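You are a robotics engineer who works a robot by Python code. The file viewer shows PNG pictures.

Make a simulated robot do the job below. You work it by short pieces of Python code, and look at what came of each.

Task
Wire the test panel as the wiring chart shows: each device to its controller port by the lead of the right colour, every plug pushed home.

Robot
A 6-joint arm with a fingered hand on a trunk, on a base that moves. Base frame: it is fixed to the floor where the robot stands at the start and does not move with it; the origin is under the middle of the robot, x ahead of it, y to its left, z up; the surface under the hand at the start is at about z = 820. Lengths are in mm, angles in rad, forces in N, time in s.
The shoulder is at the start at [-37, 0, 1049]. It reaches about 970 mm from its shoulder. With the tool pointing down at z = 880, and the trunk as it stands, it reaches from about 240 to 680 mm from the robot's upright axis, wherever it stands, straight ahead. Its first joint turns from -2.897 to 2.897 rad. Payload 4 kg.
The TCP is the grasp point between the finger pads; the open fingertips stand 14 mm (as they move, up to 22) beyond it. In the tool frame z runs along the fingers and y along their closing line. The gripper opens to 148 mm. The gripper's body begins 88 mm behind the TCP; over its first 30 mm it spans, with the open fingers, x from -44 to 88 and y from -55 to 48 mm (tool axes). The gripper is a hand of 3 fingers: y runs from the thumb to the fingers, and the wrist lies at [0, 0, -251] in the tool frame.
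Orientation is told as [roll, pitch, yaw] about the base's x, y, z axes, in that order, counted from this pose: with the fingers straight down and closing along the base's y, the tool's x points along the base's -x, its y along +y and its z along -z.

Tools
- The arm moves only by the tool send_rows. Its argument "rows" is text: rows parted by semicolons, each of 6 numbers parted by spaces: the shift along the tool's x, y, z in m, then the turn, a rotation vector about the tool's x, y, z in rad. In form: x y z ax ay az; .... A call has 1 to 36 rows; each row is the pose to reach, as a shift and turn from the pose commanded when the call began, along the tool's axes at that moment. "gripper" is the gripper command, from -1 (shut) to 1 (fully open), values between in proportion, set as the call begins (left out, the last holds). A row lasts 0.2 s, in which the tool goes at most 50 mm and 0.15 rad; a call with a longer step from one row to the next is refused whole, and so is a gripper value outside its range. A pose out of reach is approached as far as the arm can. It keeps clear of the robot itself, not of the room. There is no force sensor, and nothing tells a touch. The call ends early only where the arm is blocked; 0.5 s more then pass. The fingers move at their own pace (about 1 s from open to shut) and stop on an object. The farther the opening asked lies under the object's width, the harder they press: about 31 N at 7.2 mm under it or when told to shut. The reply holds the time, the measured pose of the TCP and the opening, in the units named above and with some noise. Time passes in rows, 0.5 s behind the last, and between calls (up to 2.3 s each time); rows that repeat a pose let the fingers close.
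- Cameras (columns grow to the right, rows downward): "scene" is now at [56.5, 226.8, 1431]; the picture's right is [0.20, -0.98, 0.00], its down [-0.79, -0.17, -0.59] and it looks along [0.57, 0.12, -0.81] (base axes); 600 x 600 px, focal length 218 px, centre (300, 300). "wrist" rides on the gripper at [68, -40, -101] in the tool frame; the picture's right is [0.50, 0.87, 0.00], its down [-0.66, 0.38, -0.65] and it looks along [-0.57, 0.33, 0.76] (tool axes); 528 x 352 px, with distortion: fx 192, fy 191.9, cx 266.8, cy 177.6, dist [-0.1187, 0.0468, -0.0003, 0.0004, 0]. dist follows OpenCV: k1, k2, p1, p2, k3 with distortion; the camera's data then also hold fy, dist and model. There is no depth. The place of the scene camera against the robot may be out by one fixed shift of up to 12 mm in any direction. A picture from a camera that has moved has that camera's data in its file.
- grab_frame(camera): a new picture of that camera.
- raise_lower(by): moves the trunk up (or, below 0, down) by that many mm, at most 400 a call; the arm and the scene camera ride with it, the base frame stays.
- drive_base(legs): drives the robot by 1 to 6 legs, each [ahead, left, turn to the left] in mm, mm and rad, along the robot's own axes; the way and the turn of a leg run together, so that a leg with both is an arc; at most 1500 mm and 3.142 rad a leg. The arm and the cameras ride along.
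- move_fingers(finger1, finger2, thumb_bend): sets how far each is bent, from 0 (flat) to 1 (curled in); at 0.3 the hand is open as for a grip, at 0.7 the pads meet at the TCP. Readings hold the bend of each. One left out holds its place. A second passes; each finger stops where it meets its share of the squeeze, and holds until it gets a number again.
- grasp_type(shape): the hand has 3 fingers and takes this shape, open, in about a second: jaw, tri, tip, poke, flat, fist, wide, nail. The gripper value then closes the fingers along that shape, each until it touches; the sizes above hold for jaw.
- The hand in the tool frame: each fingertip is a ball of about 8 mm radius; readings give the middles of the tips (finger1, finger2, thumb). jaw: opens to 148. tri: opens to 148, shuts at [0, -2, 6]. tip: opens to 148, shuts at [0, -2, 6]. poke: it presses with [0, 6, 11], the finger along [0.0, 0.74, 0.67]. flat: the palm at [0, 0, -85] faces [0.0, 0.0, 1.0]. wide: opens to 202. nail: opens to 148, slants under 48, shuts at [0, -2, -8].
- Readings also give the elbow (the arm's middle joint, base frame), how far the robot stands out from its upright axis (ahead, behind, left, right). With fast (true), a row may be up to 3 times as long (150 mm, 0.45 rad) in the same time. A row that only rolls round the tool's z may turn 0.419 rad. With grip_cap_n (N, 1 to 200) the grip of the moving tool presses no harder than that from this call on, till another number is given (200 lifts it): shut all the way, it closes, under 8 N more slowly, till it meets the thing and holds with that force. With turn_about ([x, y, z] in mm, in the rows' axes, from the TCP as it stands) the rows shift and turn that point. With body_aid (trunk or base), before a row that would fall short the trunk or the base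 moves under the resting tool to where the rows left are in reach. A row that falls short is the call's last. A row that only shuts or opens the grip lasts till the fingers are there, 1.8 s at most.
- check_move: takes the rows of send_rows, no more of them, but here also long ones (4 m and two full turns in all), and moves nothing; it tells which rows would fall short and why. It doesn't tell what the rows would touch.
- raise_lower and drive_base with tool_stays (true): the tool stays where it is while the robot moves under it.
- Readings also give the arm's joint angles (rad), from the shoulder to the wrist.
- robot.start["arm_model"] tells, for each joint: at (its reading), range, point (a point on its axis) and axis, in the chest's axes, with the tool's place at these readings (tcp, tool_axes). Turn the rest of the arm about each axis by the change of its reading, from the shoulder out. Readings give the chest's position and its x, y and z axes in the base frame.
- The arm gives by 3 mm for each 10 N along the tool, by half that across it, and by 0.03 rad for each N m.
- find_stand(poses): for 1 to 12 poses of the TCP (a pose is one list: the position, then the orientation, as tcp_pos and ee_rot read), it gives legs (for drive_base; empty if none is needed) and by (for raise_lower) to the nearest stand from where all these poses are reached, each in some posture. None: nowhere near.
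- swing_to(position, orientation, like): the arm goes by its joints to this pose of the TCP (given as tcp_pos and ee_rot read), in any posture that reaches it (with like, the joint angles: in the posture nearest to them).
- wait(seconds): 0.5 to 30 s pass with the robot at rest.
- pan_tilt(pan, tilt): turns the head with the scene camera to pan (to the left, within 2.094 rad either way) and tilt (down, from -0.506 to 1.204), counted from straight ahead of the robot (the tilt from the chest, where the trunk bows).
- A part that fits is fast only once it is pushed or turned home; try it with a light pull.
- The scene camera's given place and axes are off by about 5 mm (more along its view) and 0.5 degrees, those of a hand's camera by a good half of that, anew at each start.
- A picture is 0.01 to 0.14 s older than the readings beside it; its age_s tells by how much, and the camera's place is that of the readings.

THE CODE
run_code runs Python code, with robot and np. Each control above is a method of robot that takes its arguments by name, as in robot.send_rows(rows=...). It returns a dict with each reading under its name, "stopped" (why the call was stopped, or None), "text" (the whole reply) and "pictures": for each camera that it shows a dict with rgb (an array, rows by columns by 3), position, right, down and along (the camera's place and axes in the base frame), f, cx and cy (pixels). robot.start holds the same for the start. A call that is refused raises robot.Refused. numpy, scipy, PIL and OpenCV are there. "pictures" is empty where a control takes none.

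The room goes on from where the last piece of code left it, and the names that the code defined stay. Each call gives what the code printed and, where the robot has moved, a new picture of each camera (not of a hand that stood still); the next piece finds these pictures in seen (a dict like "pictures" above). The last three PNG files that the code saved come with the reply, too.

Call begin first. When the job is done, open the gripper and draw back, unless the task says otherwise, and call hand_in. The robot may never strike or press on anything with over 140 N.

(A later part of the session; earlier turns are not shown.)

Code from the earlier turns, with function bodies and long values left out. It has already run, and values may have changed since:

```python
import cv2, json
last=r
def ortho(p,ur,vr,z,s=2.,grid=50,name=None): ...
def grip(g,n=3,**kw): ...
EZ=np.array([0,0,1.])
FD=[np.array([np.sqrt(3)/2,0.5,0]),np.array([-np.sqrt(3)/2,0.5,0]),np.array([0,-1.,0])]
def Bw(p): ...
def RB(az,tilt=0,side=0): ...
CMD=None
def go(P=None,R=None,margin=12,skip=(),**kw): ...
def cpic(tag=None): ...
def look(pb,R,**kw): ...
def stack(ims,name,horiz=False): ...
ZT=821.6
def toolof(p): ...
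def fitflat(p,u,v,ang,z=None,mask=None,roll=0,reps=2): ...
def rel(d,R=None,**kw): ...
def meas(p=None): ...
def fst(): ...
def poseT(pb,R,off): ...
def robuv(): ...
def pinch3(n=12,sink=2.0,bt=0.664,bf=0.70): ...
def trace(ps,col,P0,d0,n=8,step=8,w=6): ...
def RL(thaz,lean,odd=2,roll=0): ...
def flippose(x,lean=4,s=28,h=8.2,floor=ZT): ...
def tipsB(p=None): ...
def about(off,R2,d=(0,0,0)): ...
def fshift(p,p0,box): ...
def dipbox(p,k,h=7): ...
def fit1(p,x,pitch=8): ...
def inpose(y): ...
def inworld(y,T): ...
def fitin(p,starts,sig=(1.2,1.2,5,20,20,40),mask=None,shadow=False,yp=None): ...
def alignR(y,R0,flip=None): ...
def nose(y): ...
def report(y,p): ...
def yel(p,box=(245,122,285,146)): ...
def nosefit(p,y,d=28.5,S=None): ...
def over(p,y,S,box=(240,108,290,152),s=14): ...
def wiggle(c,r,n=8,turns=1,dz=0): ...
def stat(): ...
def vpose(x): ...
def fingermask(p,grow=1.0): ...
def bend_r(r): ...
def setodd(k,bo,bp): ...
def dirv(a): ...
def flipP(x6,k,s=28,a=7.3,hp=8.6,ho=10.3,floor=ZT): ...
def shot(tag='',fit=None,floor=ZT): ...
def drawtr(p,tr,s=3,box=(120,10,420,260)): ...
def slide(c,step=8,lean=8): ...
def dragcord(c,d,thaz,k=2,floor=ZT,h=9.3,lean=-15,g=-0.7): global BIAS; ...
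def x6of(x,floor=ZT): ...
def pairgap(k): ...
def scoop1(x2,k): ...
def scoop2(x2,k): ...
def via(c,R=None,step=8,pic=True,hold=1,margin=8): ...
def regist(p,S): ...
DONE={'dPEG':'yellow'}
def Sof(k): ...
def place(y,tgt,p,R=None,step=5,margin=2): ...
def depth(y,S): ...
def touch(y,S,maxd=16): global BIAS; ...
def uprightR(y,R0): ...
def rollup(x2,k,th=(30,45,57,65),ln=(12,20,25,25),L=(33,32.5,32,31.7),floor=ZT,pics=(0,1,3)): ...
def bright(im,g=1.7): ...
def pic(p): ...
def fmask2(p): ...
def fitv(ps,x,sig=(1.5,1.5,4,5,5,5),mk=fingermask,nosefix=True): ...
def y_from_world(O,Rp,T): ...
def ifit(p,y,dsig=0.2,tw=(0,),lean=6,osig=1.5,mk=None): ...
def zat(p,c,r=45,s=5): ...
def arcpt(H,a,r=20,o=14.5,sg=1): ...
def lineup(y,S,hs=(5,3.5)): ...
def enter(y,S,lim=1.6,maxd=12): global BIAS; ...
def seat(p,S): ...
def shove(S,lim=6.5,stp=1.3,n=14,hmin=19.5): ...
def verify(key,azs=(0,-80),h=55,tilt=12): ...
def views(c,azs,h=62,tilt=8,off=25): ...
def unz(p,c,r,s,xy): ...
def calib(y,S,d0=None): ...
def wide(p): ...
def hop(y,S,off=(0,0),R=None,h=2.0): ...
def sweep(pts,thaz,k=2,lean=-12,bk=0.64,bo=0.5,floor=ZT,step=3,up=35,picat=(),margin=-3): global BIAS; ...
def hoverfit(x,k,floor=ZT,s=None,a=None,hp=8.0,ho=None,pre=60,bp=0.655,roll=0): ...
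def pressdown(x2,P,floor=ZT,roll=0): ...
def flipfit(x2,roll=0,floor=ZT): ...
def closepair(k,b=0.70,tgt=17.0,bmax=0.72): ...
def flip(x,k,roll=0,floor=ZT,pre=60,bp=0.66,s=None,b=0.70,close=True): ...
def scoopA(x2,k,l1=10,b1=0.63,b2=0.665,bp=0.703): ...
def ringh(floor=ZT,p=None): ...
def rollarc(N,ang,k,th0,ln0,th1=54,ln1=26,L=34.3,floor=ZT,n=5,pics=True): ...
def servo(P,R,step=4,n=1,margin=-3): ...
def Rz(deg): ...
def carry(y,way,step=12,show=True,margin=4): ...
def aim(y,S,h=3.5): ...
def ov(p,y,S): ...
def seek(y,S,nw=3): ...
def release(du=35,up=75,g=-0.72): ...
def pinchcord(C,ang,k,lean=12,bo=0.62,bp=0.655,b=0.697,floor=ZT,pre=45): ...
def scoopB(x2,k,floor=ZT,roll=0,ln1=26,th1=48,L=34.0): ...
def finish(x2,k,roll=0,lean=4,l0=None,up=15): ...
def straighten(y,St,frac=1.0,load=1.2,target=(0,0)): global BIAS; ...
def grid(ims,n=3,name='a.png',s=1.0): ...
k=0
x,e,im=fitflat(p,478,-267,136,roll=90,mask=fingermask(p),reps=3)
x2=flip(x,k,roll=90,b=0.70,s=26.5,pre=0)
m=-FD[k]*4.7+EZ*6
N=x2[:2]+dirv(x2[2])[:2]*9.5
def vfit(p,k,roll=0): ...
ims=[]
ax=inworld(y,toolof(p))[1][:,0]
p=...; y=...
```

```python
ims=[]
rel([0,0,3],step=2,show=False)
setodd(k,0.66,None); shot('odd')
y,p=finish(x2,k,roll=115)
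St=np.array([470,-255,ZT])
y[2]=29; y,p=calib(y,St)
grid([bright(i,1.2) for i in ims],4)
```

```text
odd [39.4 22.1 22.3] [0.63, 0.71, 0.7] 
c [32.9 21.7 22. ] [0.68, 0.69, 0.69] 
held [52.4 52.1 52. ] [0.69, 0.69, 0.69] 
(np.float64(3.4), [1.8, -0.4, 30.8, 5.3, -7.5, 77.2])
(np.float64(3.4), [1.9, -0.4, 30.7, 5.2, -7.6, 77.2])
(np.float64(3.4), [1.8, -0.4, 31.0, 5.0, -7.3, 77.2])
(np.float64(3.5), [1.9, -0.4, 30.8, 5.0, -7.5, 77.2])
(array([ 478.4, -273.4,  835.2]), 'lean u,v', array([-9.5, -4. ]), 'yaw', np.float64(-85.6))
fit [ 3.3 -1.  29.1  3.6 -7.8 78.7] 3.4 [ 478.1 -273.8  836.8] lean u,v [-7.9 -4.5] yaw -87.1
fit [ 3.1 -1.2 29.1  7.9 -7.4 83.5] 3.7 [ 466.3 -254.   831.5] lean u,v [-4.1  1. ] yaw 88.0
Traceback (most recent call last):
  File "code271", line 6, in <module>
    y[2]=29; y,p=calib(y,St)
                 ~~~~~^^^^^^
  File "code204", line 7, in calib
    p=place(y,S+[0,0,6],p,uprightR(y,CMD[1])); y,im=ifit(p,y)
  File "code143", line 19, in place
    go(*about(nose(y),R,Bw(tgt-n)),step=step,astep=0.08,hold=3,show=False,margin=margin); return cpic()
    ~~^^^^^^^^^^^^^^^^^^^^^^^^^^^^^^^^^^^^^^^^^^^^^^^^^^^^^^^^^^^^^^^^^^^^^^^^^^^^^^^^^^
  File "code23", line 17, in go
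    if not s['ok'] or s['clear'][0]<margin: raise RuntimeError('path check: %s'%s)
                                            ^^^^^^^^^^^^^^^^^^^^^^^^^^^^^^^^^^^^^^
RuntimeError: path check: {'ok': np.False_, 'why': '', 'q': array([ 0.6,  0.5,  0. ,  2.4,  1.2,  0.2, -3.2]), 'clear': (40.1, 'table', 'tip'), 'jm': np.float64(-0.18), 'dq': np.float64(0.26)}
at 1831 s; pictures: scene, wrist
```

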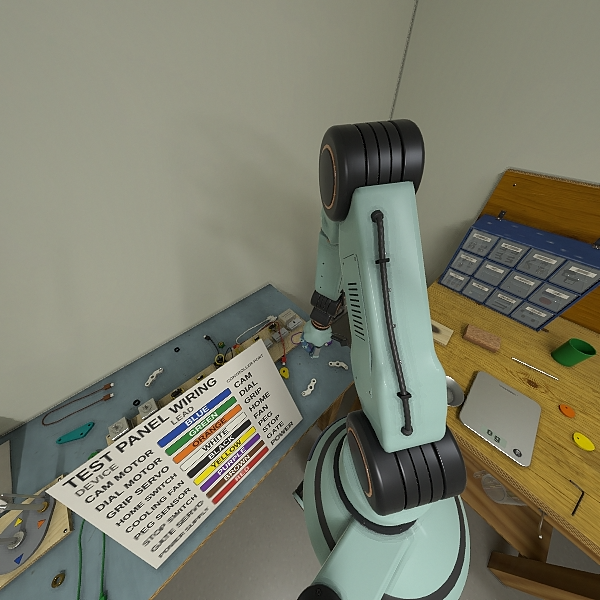

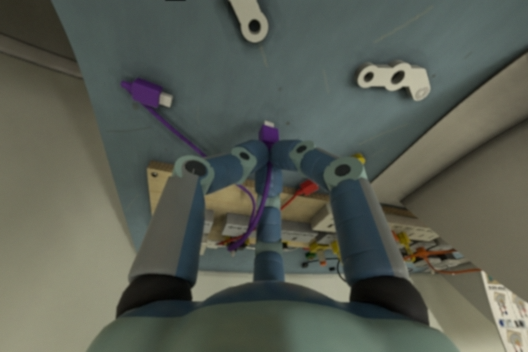

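```python
ims=[]; S=Sof('dSTOP')
R=RB(10,0); go(*about([0,0,6],R,(0,0,20)),astep=0.06,show=False,margin=4)
y=np.array([3,-1.1,29.3,6.5,-7.5,81])
for c,az in (((520,-240,915),-30),((580,-180,930),-60),((621,-140,915),-70)):
    go(poseT(c,RB(az,0),[0,0,6]),RB(az,0),step=12,astep=0.09,hold=1,show=False,margin=4); p=cpic(); wide(p)
y,im=ifit(p,y,tw=(0,-20,20),lean=10); pic(p)
grid(ims,2)
```

```text
fit [ 3.7 -1.  29.3 11.8 -0.5 90.7] 6.7 [ 621.1 -128.2  874.5] lean u,v [ 1.2 11.8] yaw -10.5
at 1839 s; pictures: scene, wrist, a.png
```

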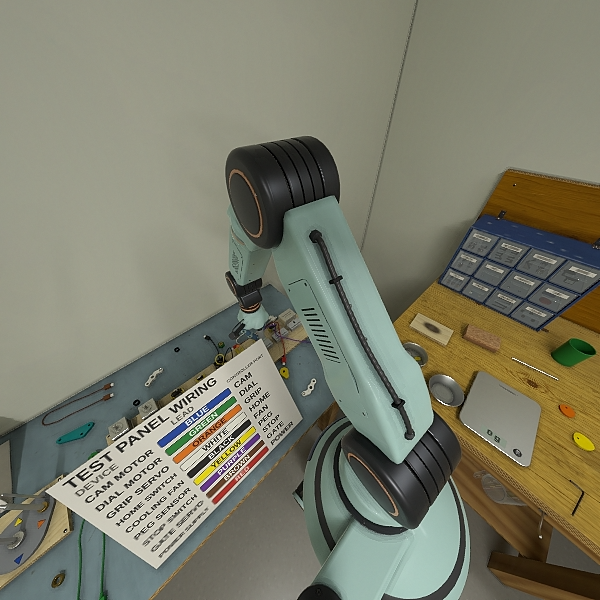

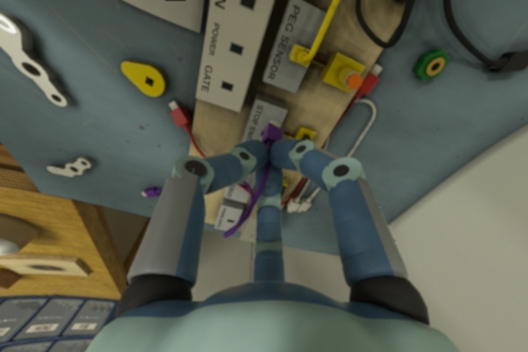

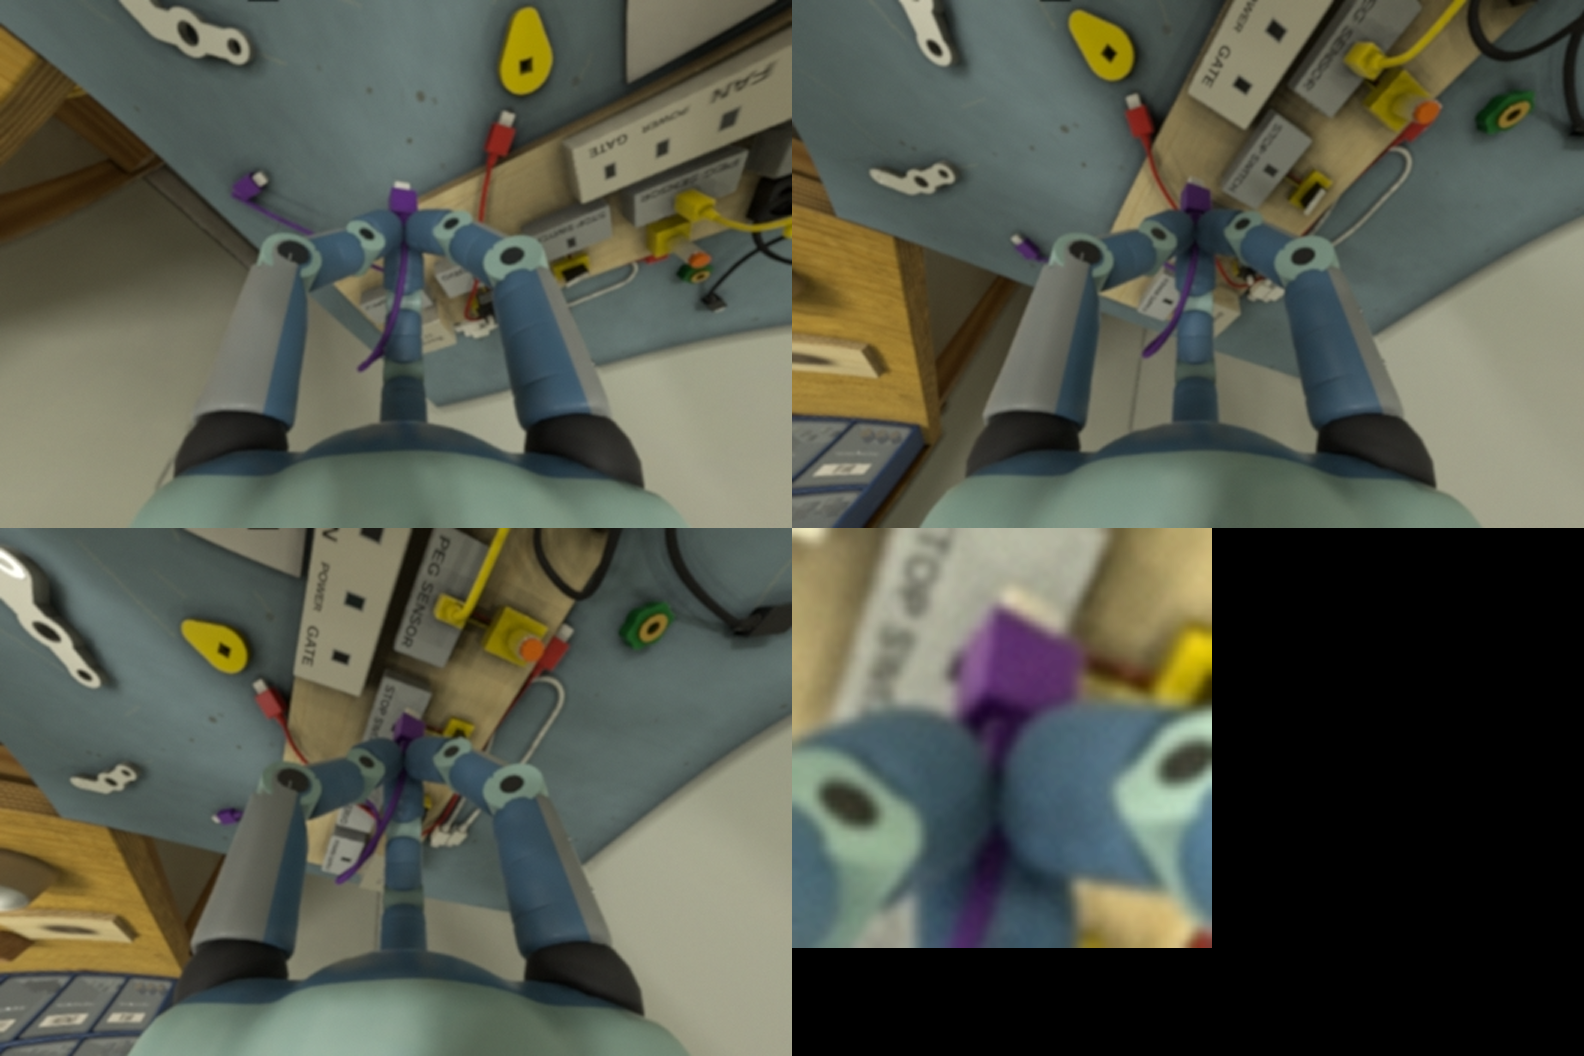

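```python
ims=[]
y,im=ifit(p,[0.5,0,33,11.8,-0.5,90.7],dsig=0.3)
St=S+[0,15,0]
p=place(y,St+[0,0,12],p); y,im=ifit(p,y); pic(p)
p=place(y,St+[0,0,5],p); y,im=ifit(p,y); pic(p)
BIAS=meas()[0]-CMD[0]
for i in range(8):
    rel([0,0,-1.5],hold=1,show=False); n,er,p=depth(y,St); pic(p); print(round(ringh(St[2],p),1),np.round(n,1),np.round(er,1))
    if er[2]>1.3: break
grid(ims,4)
```

```text
fit [ 1.   0.1 33.  12.7 -0.7 91.2] 6.8 [ 621.8 -129.6  871. ] lean u,v [ 1.2 12.6] yaw -11.0
fit [  1.4   0.6  33.1  19.8   0.2 107.4] 9.5 [ 622.6 -131.6  865.5] lean u,v [0.6 7.1] yaw -15.8
fit [  0.7   0.2  33.   18.3  -0.9 121.8] 6.7 [ 619.3 -140.6  859.6] lean u,v [-0.7 -1.6] yaw -14.6
45.6 [-1.9 -2.9  4.3] [-0.1  0.3  0.1]
43.7 [-1.3 -3.   2.4] [ 0.5  0.1 -0.3]
43.0 [-2.  -3.2  1.6] [-0.1 -0.   0.5]
42.3 [-1.2 -2.1  1. ] [0.6 1.  1.3]
at 1846 s; pictures: scene, wrist, a.png
```

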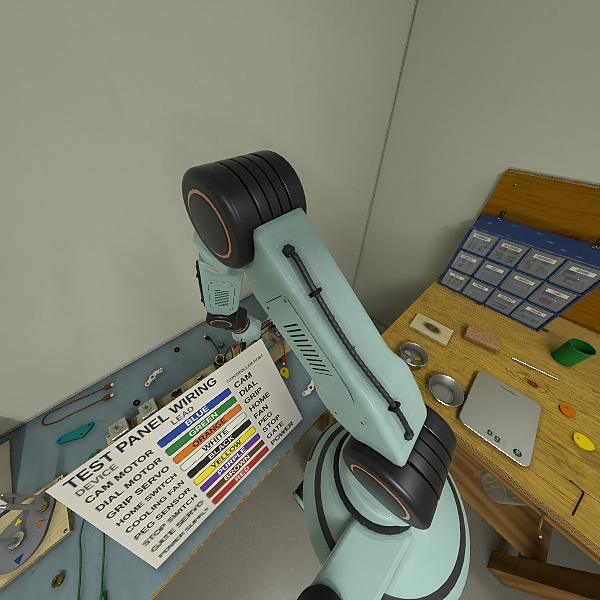

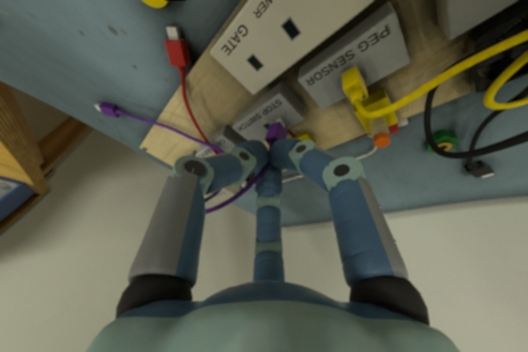

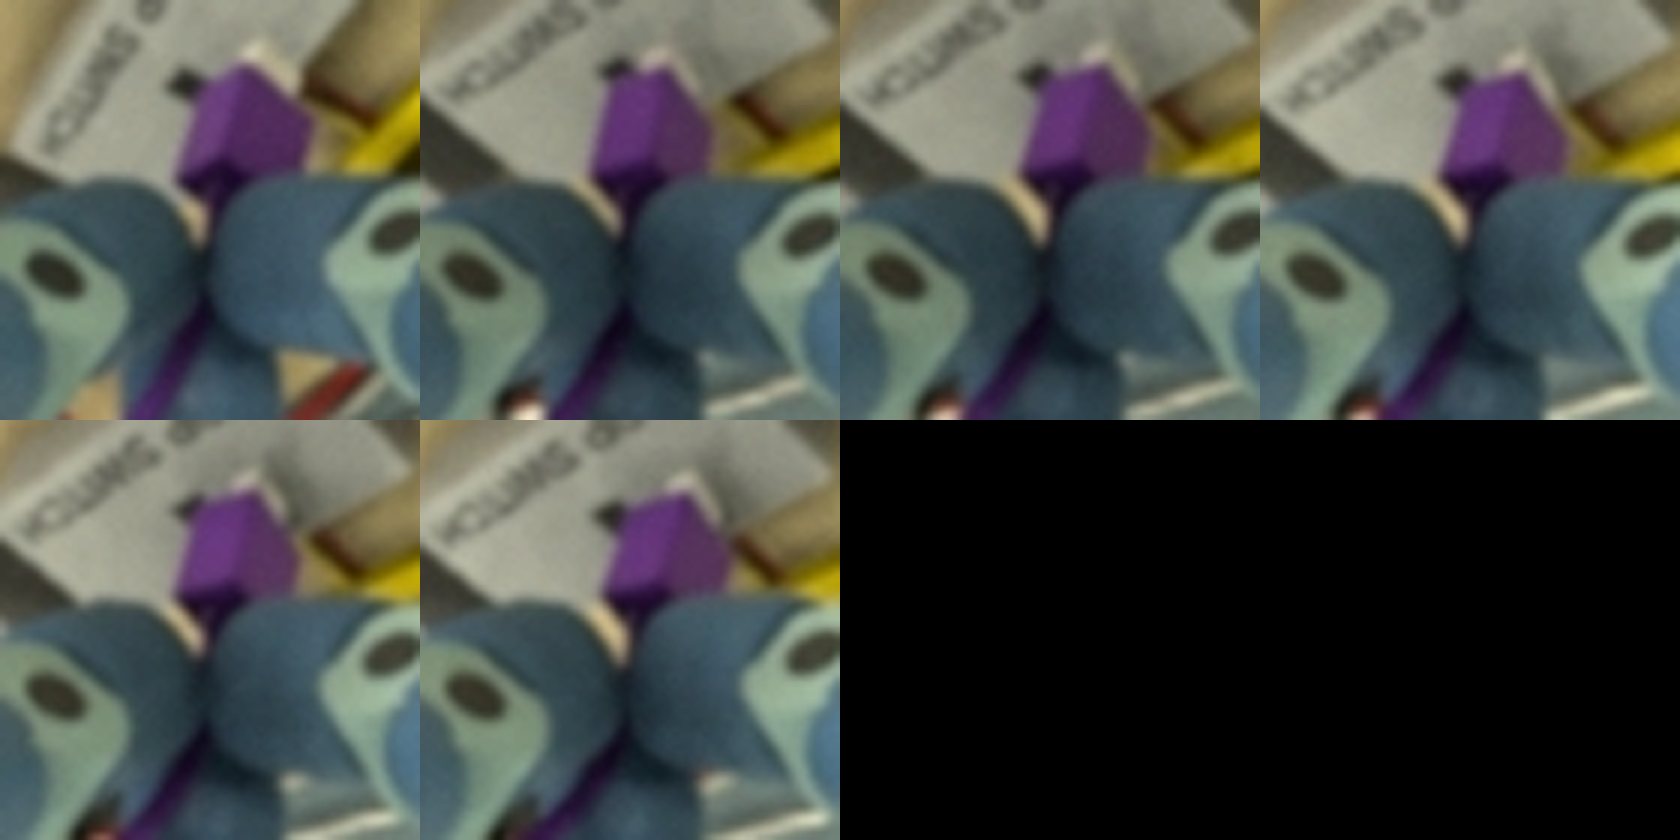

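```python
ims=[]
for i in range(8):
    rel([0,0,-1.5],hold=1,show=False); n,er,p=depth(y,St); pic(p); print(round(ringh(St[2],p),1),np.round(er,1))
    if er[2]>3 or ringh(St[2],p)<33: break
y1=y.copy(); y1[2]=ringh(St[2],p)-8.1; y1,im=ifit(p,y1,lean=10)
grid(ims,4)
```

```text
40.2 [ 0.8 -0.1  0.7]
39.1 [-0.3  0.6  1.2]
37.5 [1.1 0.9 1. ]
35.3 [ 0.8 -0.3  0.3]
36.0 [1.2 0.6 2.5]
34.5 [0.8 0.  2.5]
33.7 [0.6 1.3 3.2]
fit [  1.3   0.5  25.6  18.1   4.5 120.3] 6.6 [ 622.8 -138.1  852.6] lean u,v [ 4.4 -0.1] yaw -12.3
at 1851 s; pictures: scene, wrist, a.png
```

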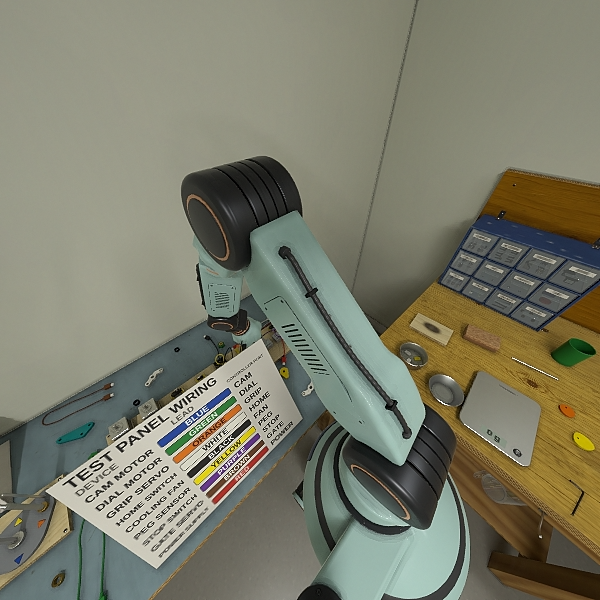

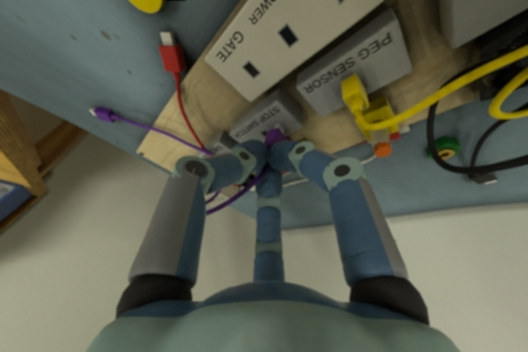

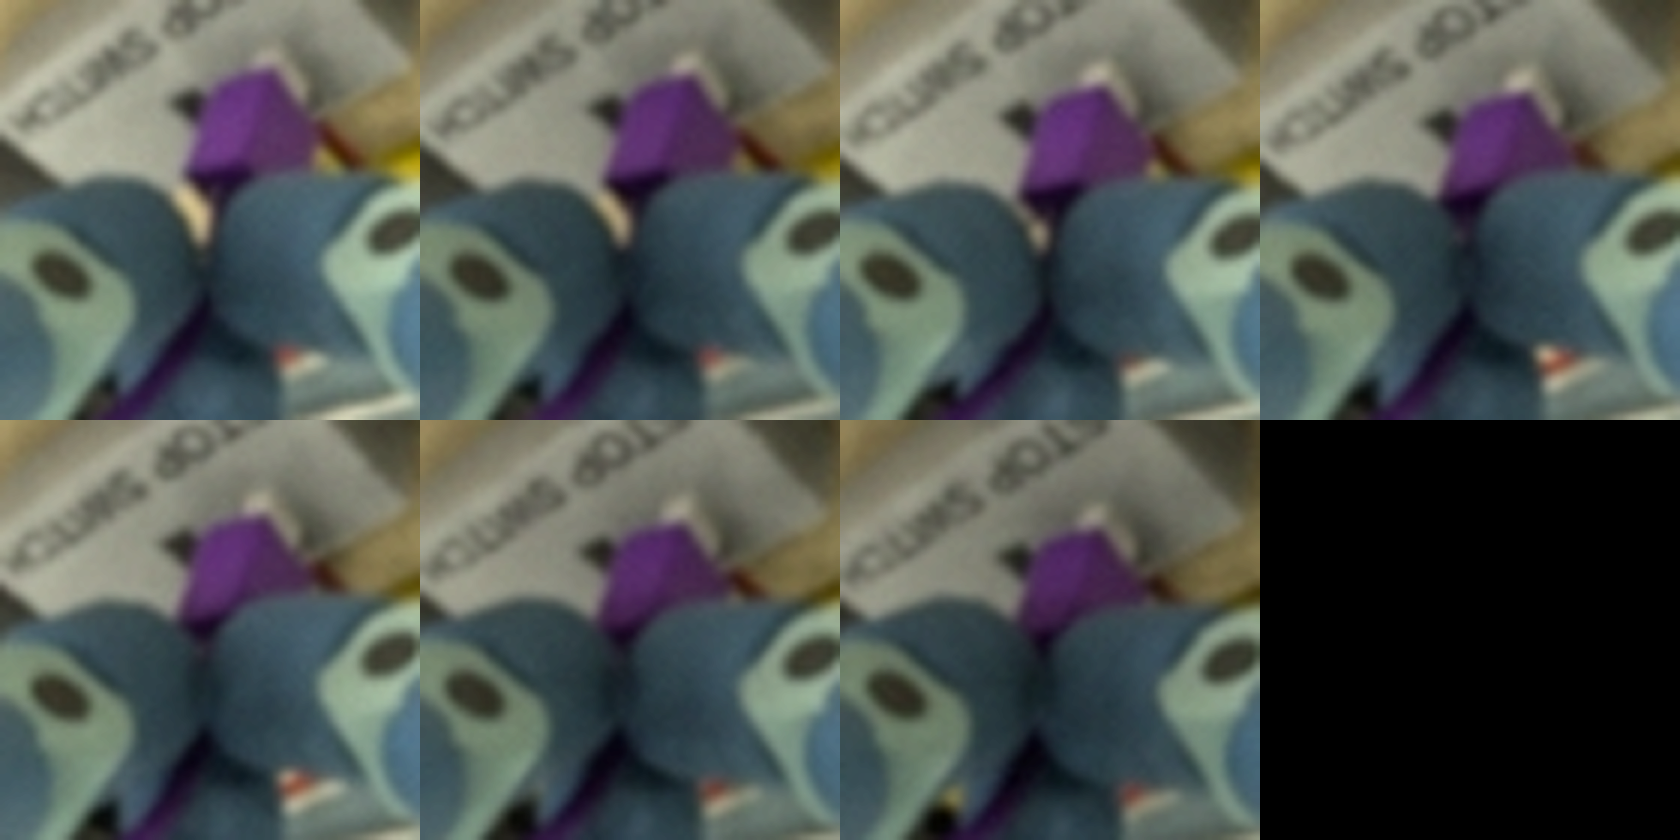

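```python
ims=[]
rel([0,0,10],step=3,hold=2,show=False); p=cpic(); y,im=ifit(p,y1,lean=10,tw=(0,15)); pic(p)
for i in range(2):
    p=place(y,St+[0,0,7],p); y,im=ifit(p,y,lean=6,tw=(0,12)); pic(p)
print(last['joint angles'])
grid(ims,4)
```

```text
fit [  3.6  -0.1  25.6  12.6   2.5 122.7] 9.1 [ 621.1 -138.3  859.5] lean u,v [ 4.1 -5.9] yaw -14.7
fit [  3.5  -0.8  25.6  10.6   1.1 122.9] 9.0 [ 622.6 -140.2  859.9] lean u,v [-0.2 -2.7] yaw -0.4
fit [  3.5  -0.8  25.6   8.4   1.7 121.2] 7.8 [ 619.9 -137.   858.4] lean u,v [ 1.6 -1.4] yaw 1.9
[-0.007, 0.585, 0.0, 2.032, -0.433, 0.403, -0.176]
at 1857 s; pictures: scene, wrist, a.png
```

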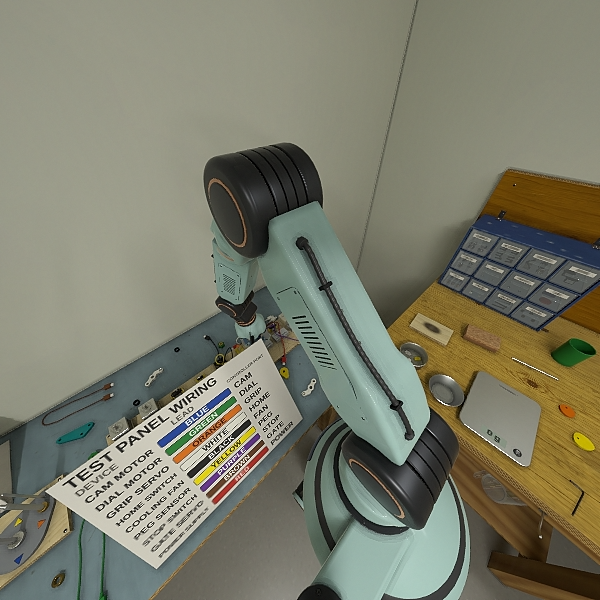

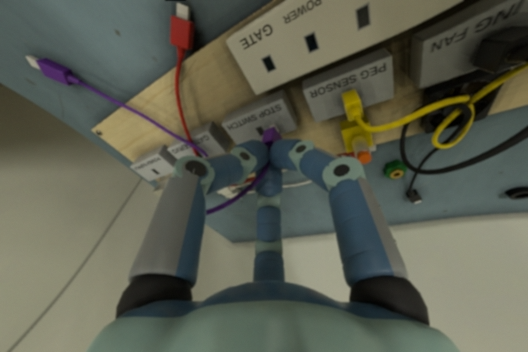

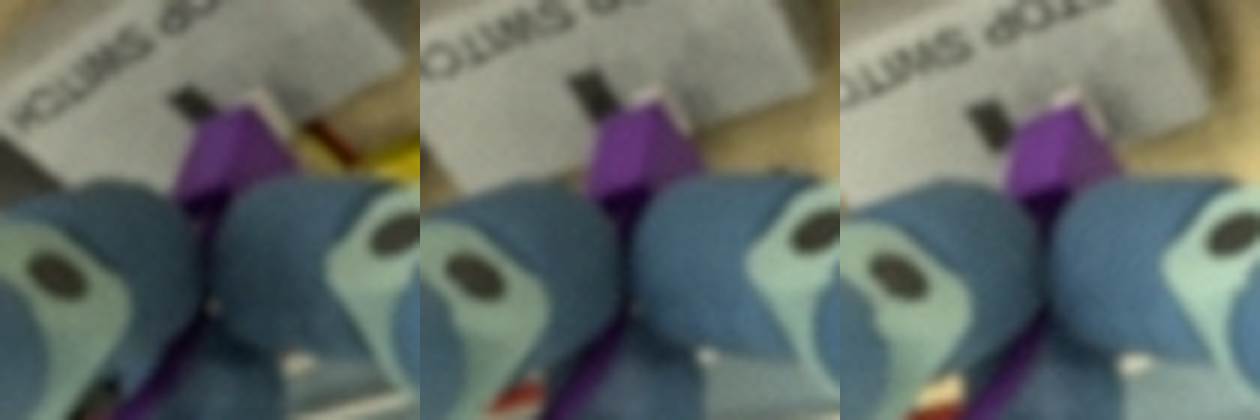

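```python
ims=[]
y[2]=29; y[:2]=[1,0.3]; y,im=ifit(p,y)
rel([0,0,3],hold=2,show=False)
y=touch(y,St); p=cpic(); y,im=ifit(p,y); pic(p)
p=place(y,S+[0,0,6],p); y1,im=ifit(p,y); y=(y+y1)/2
o,p=aim(y,S); ov(p,y,S+o); y1,im=ifit(p,y,lean=4,osig=0.8)
n,er,p=seek(y,S+o); ov(p,y,S+o); y1,im=ifit(p,y,lean=4,osig=0.8)
grid(ims,3)
```

```text
fit [  1.3   0.2  29.    8.9   1.5 121.1] 7.8 [ 621.7 -138.1  855.4] lean u,v [ 1.2 -1.1] yaw 2.0
touch [(np.float64(4.5), np.float64(-0.6)), (np.float64(3.7), np.float64(0.2)), (np.float64(2.8), np.float64(0.9)), (np.float64(0.9), np.float64(0.6)), (np.float64(-1.1), np.float64(0.2)), (np.float64(-2.4), np.float64(0.5)), (np.float64(-3.4), np.float64(1.1)), (np.float64(-4.8), np.float64(1.3)), (np.float64(-5.1), np.float64(2.5))] d 24.2
fit [  1.4   0.4  24.2   4.7   2.9 125.5] 6.7 [ 623.2 -139.   857.7] lean u,v [ 4.7 -3.9] yaw -2.1
fit [  1.7  -0.9  24.2   3.9   6.6 125.5] 6.3 [ 621.6 -151.9  858.8] lean u,v [3.3 1.6] yaw 0.0
aim resid [ 0.2 -0.7  0. ] o [0.2 0.3 0. ] 2
fit [  1.6  -0.4  24.2   3.1   5.2 126.9] 5.8 [ 622.3 -151.7  857.4] lean u,v [ 1.2 -0.9] yaw -1.4
enter [(2.6, -0.9), (2.3, 0.3), (0.7, 0.2), (-0.3, 0.7), (-0.7, 1.8)] xy [0.2 0.4]
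wig [ 0.3  0.2 -2. ] [-0.9 -0.8  1.3]
wig [ 0.7 -0.1 -2.4] [-0.5 -1.1  1.7]
fit [  1.6  -0.2  24.2   4.6   4.1 127.4] 2.7 [ 621.9 -151.2  849.9] lean u,v [-0.5 -0.4] yaw -1.9
at 1876 s; pictures: scene, wrist, a.png
```

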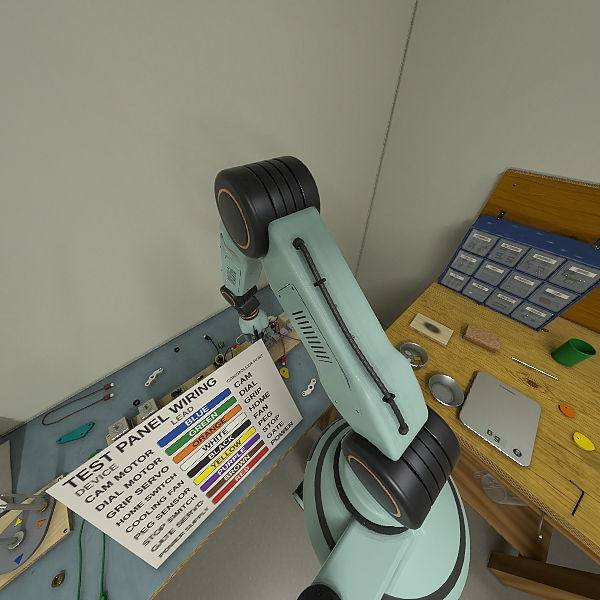

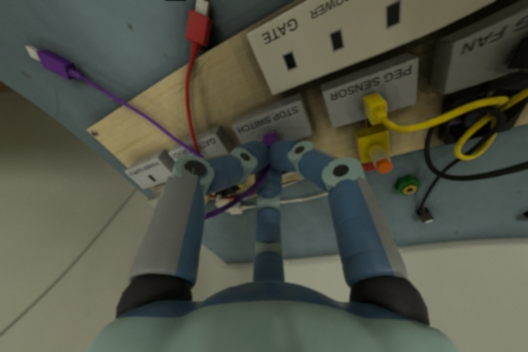

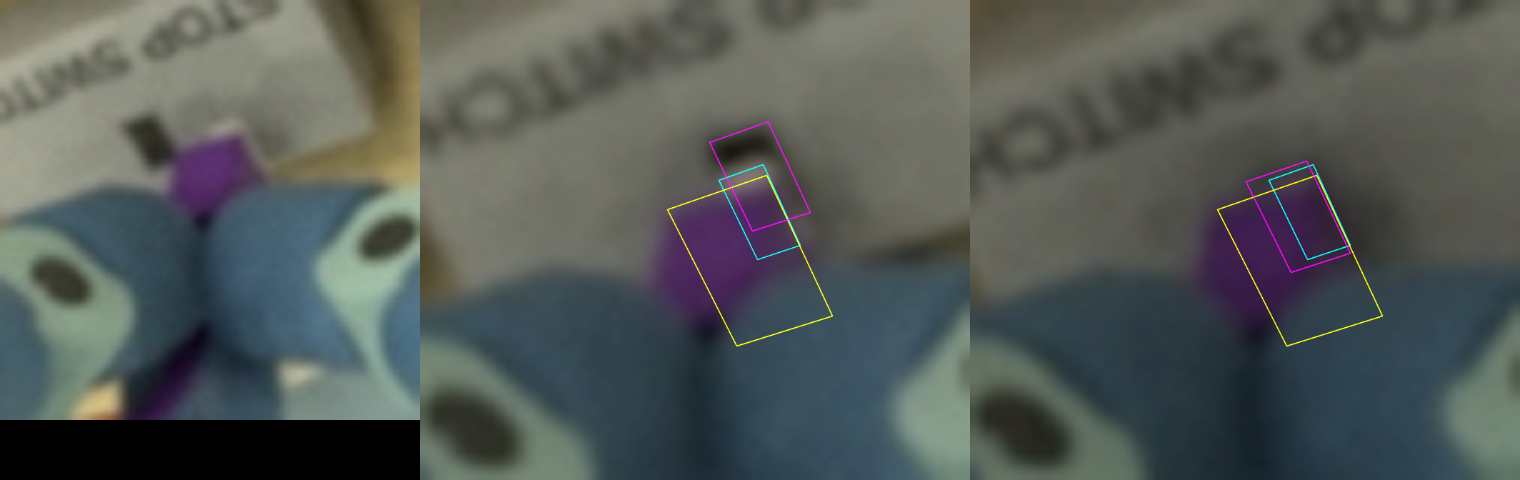

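```python
ims=[]
h,er,p=shove(S,n=18); x,im=seat(p,S); pic(p)
if x[2]-S[2]<1.8 and h<27:
    release(du=5,up=85); DONE['dSTOP']='purple'
grid(ims,4)
```

```text
shove [(30.3, 3.3), (29.0, 3.3), (27.6, 3.2), (26.1, 3.0), (24.2, 2.5), (23.8, 3.3), (24.3, 5.1), (23.3, 5.4), (23.0, 6.4), (22.5, 7.3)] er [-1.5  0.7  7.3]
shoulder h 1.6 off [-0.  0.] ang [-0.2 -0.3  0. ] e 1.9 ring h 24.2
at 1889 s; pictures: scene, wrist, a.png
```

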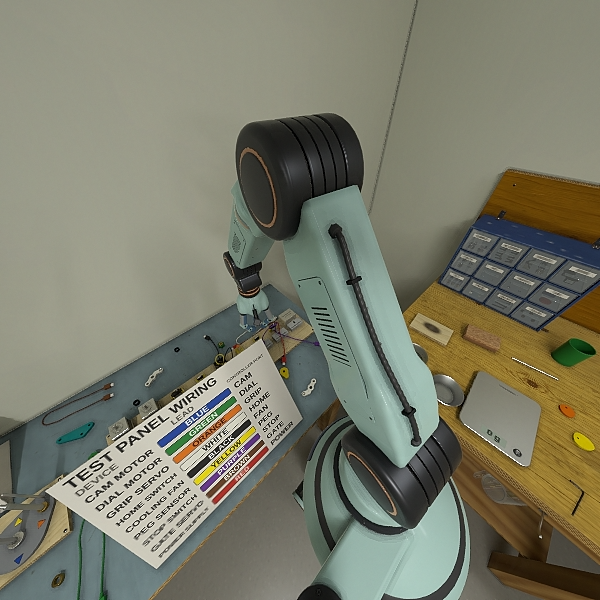

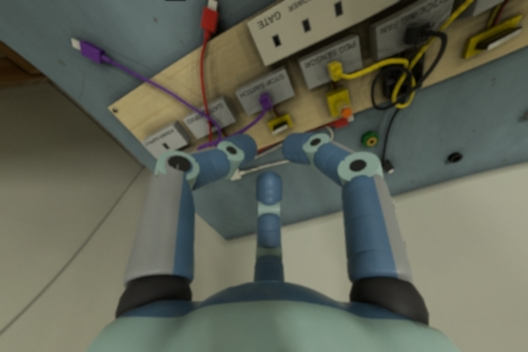

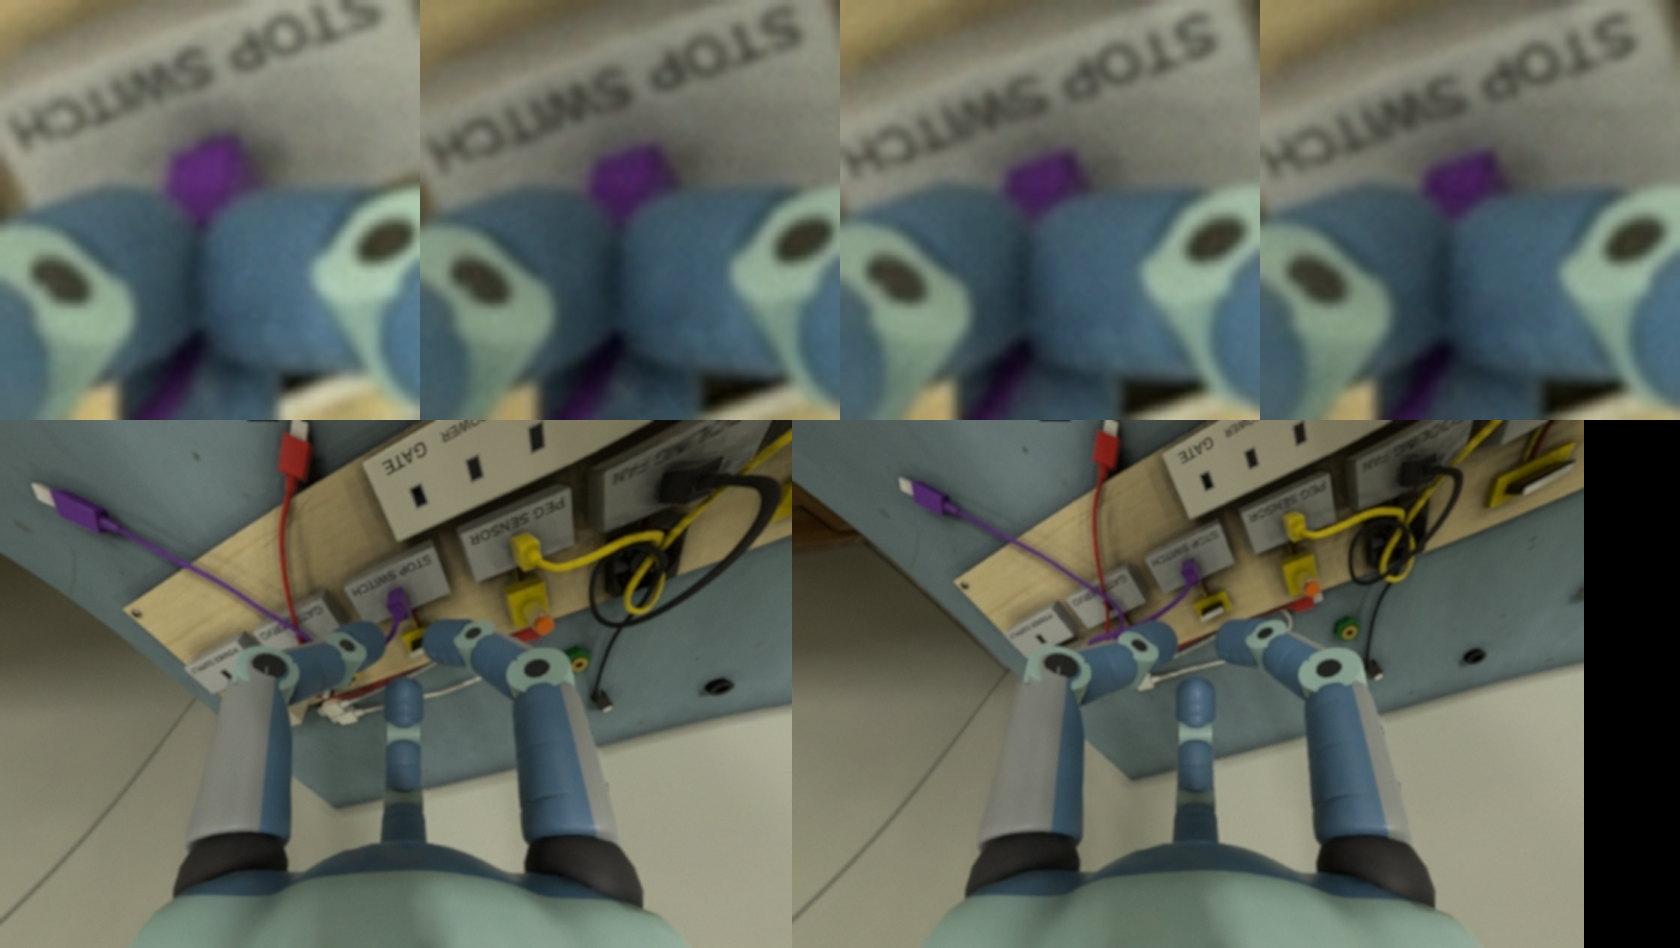

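```python
grip(-0.3,3)
p1=look([540,-270,960],RB(-90,0)); p2=look([490,-300,900],RB(-120,0)); p3=look([490,-310,900],RB(-30,0))
stack([ortho(q,(420,660),(-400,-180),ZT+6,s=2.6,grid=20) for q in (p1,p2,p3)],'a.png',True)
```

```text
at 1897 s; pictures: scene, wrist, a.png
```

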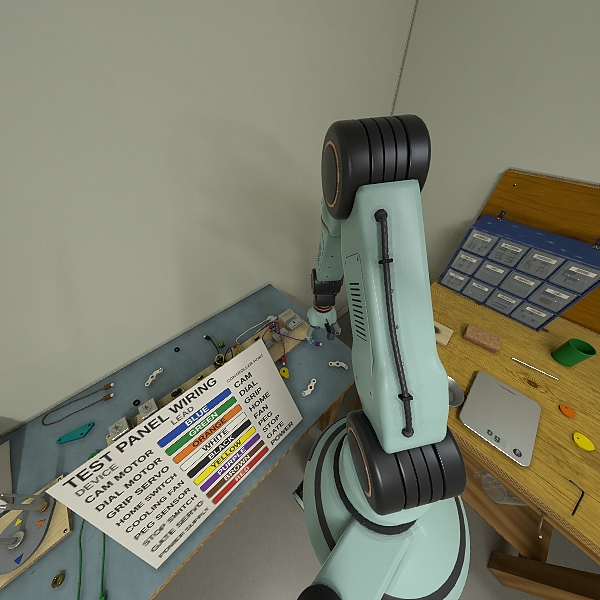

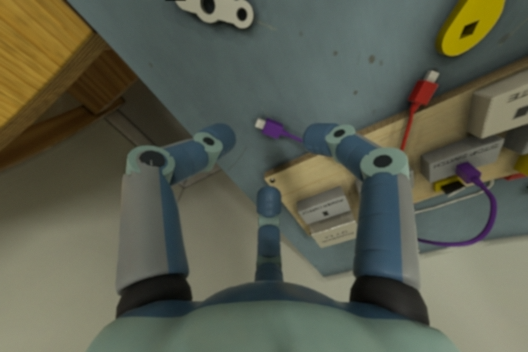

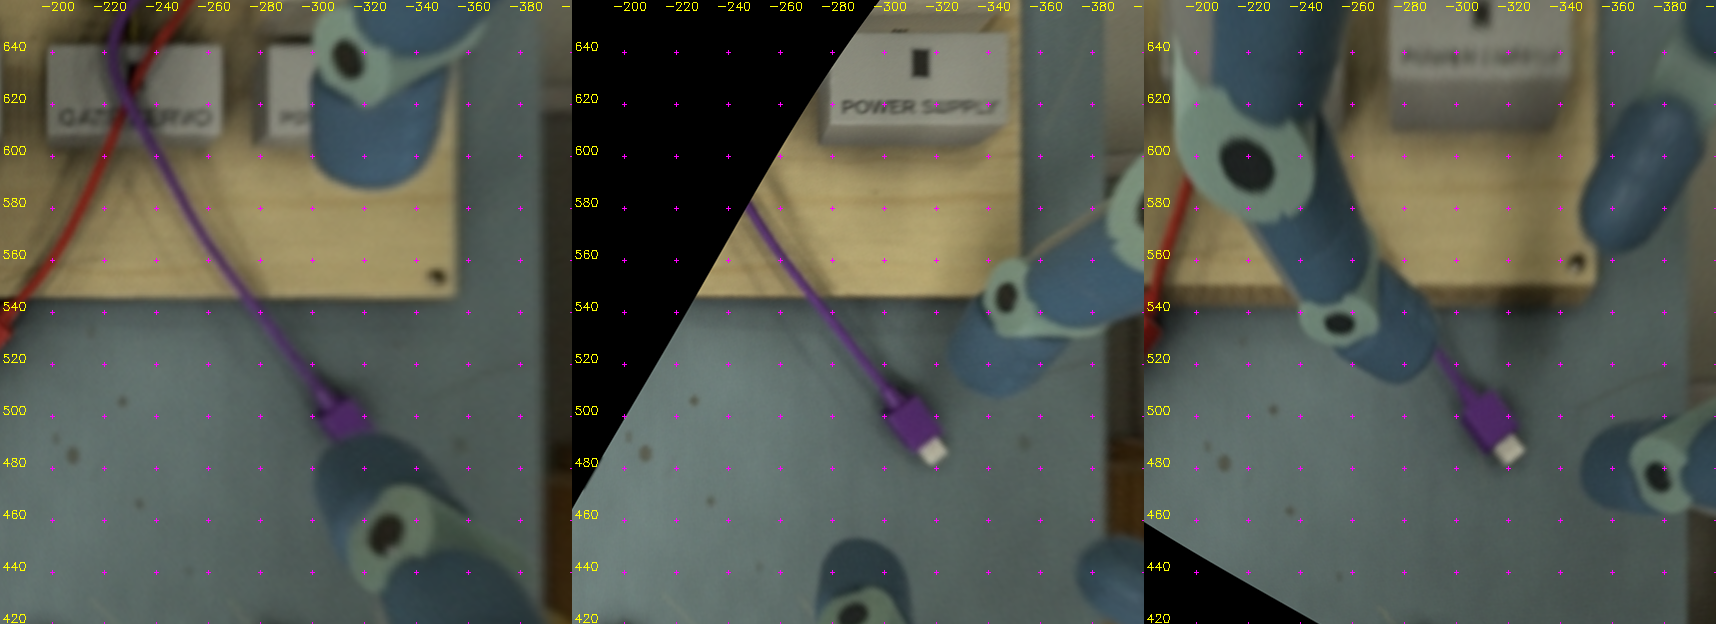

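```python
ims=[]; k=2
x,e,im=fitflat(p2,490,-316,217,mask=fingermask(p2),reps=3); print(x,e)
x2=flip(x,k,b=0.703,s=26,pre=0,bp=0.665)
grid([bright(i,1.3) for i in ims],3)
```

```text
[ 490.3 -315.9  216.8] 4.813278654815245
fit [ 490.  -316.5  216.9] 3.6
resid [-1.   1.7 -7. ]
down [ 7.5  7.8 10.3] [0.66, 0.66, 0.58] 
pair gap 18.0 [ 8.4  8.1 11.2] [0.68, 0.68, 0.58]
at 1905 s; pictures: scene, wrist, a.png
```

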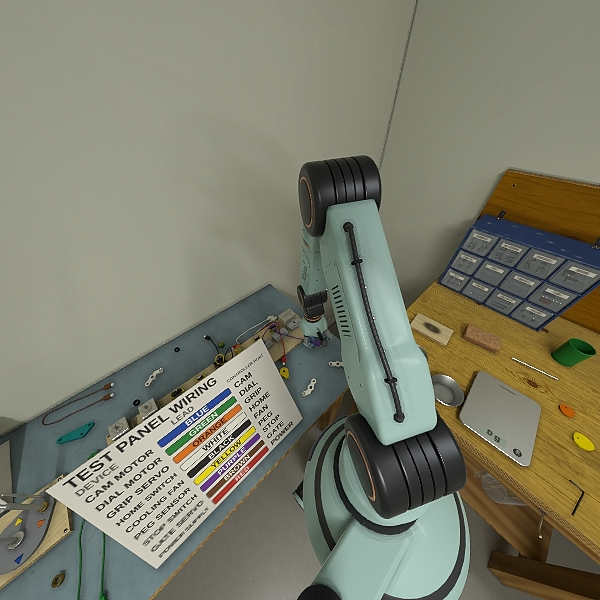

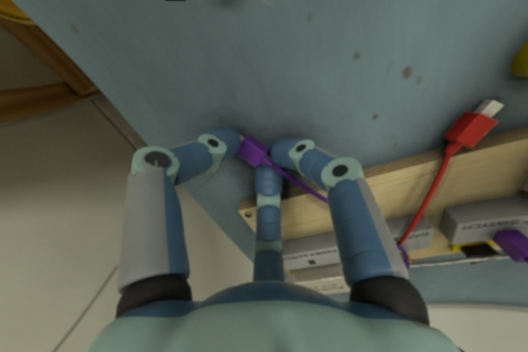

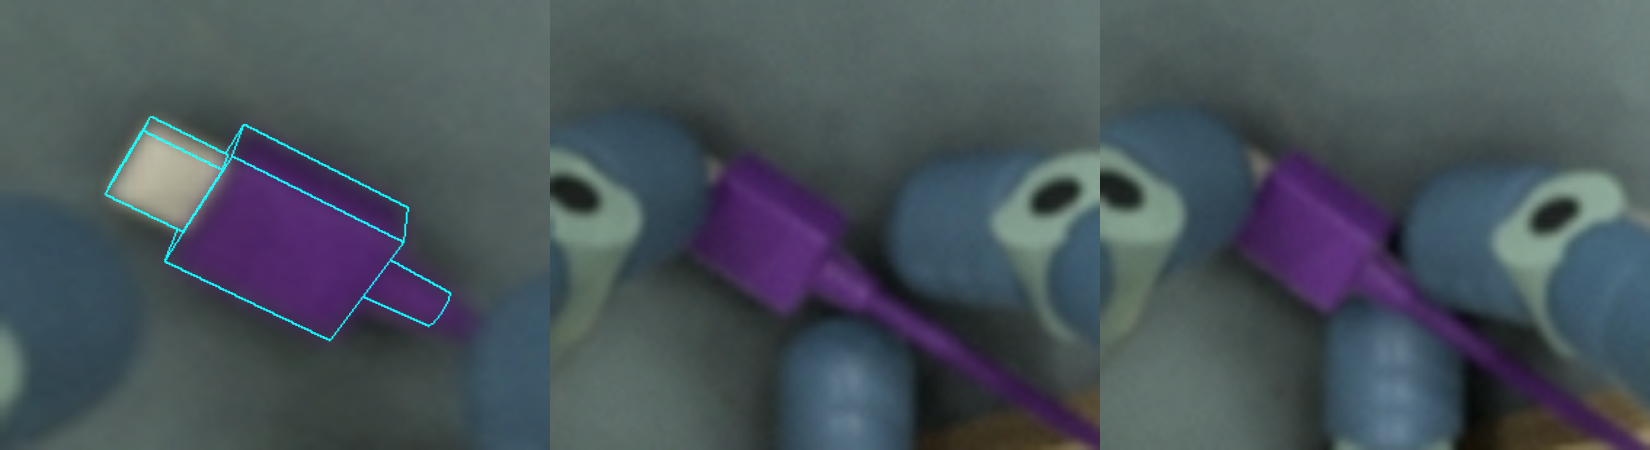

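```python
ims=[]
scoopA(x2,k,bp=0.703)
grid([bright(i,1.3) for i in ims],3)
```

```text
pair 0.703 12.0
10 gap 12.0 [10.5  9.4 16. ] [0.71, 0.7, 0.58] 
a gap 14.7 [20.6 19.6 30.5] [0.7, 0.7, 0.63] 
a2 gap 14.4 [25.9 25.4 33.2] [0.7, 0.7, 0.67]
at 1914 s; pictures: scene, wrist, a.png
```

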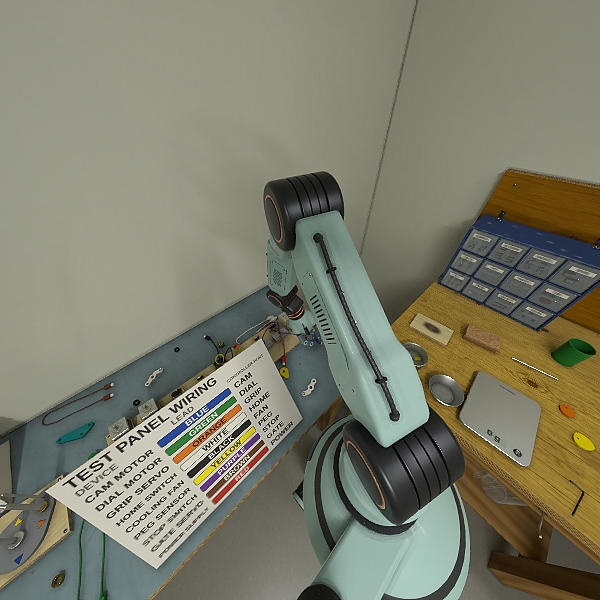

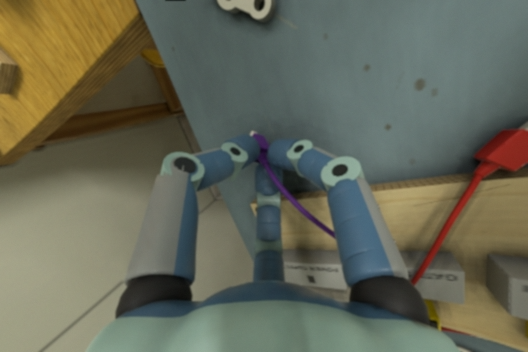

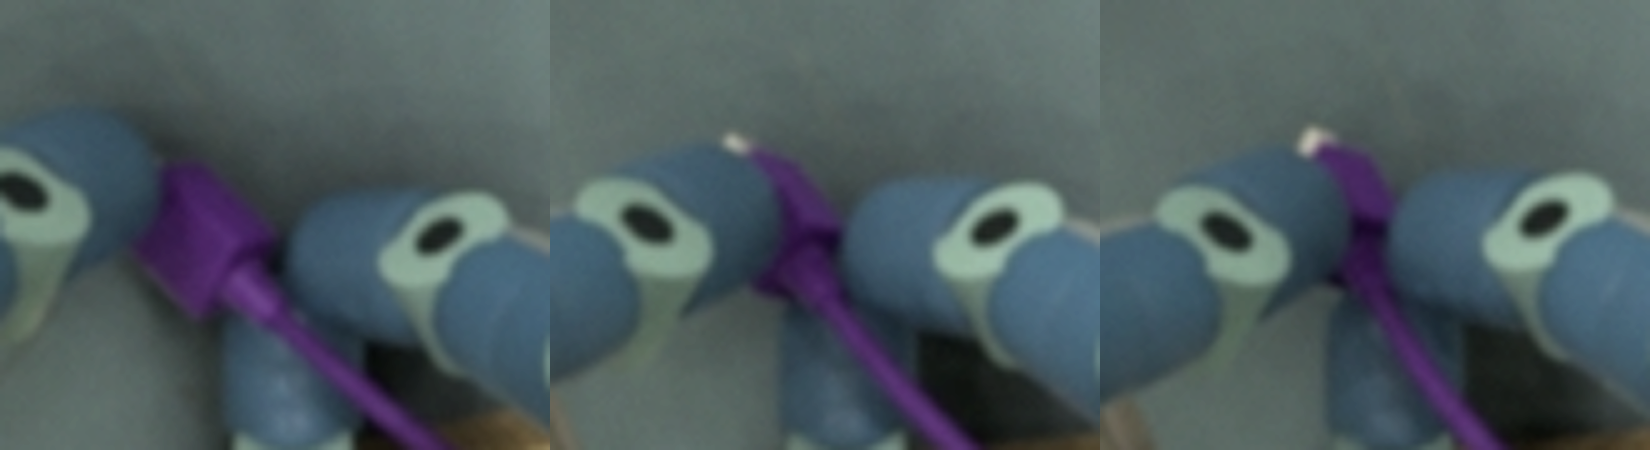

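```python
ims=[]
dn=Bw(dirv(x2[2])); rel(dn*3+[0,0,4],step=2,show=False); setodd(k,0.684,None); shot('b')
y,p=finish(x2,k,lean=0)
grid([bright(i,1.3) for i in ims],2)
```

```text
b [30.5 29.3 37.6] [0.69, 0.69, 0.67] 
c [29.9 30.1 37.1] [0.7, 0.7, 0.68] 
held [57.7 58.2 58. ] [0.69, 0.69, 0.68] 
(np.float64(3.0), [-0.9, -0.8, 27.7, -6.0, -7.3, 0.1])
(np.float64(3.1), [-0.8, -0.5, 27.7, -6.0, -8.2, 0.7])
(np.float64(3.1), [-0.8, -0.7, 27.5, -5.9, -7.7, 1.0])
(np.float64(3.2), [-0.7, -0.4, 27.8, -6.5, -7.8, -0.7])
(array([ 499.4, -315. ,  844.1]), 'lean u,v', array([-2.3, -9.1]), 'yaw', np.float64(-52.7))
at 1921 s; pictures: scene, wrist, a.png
```

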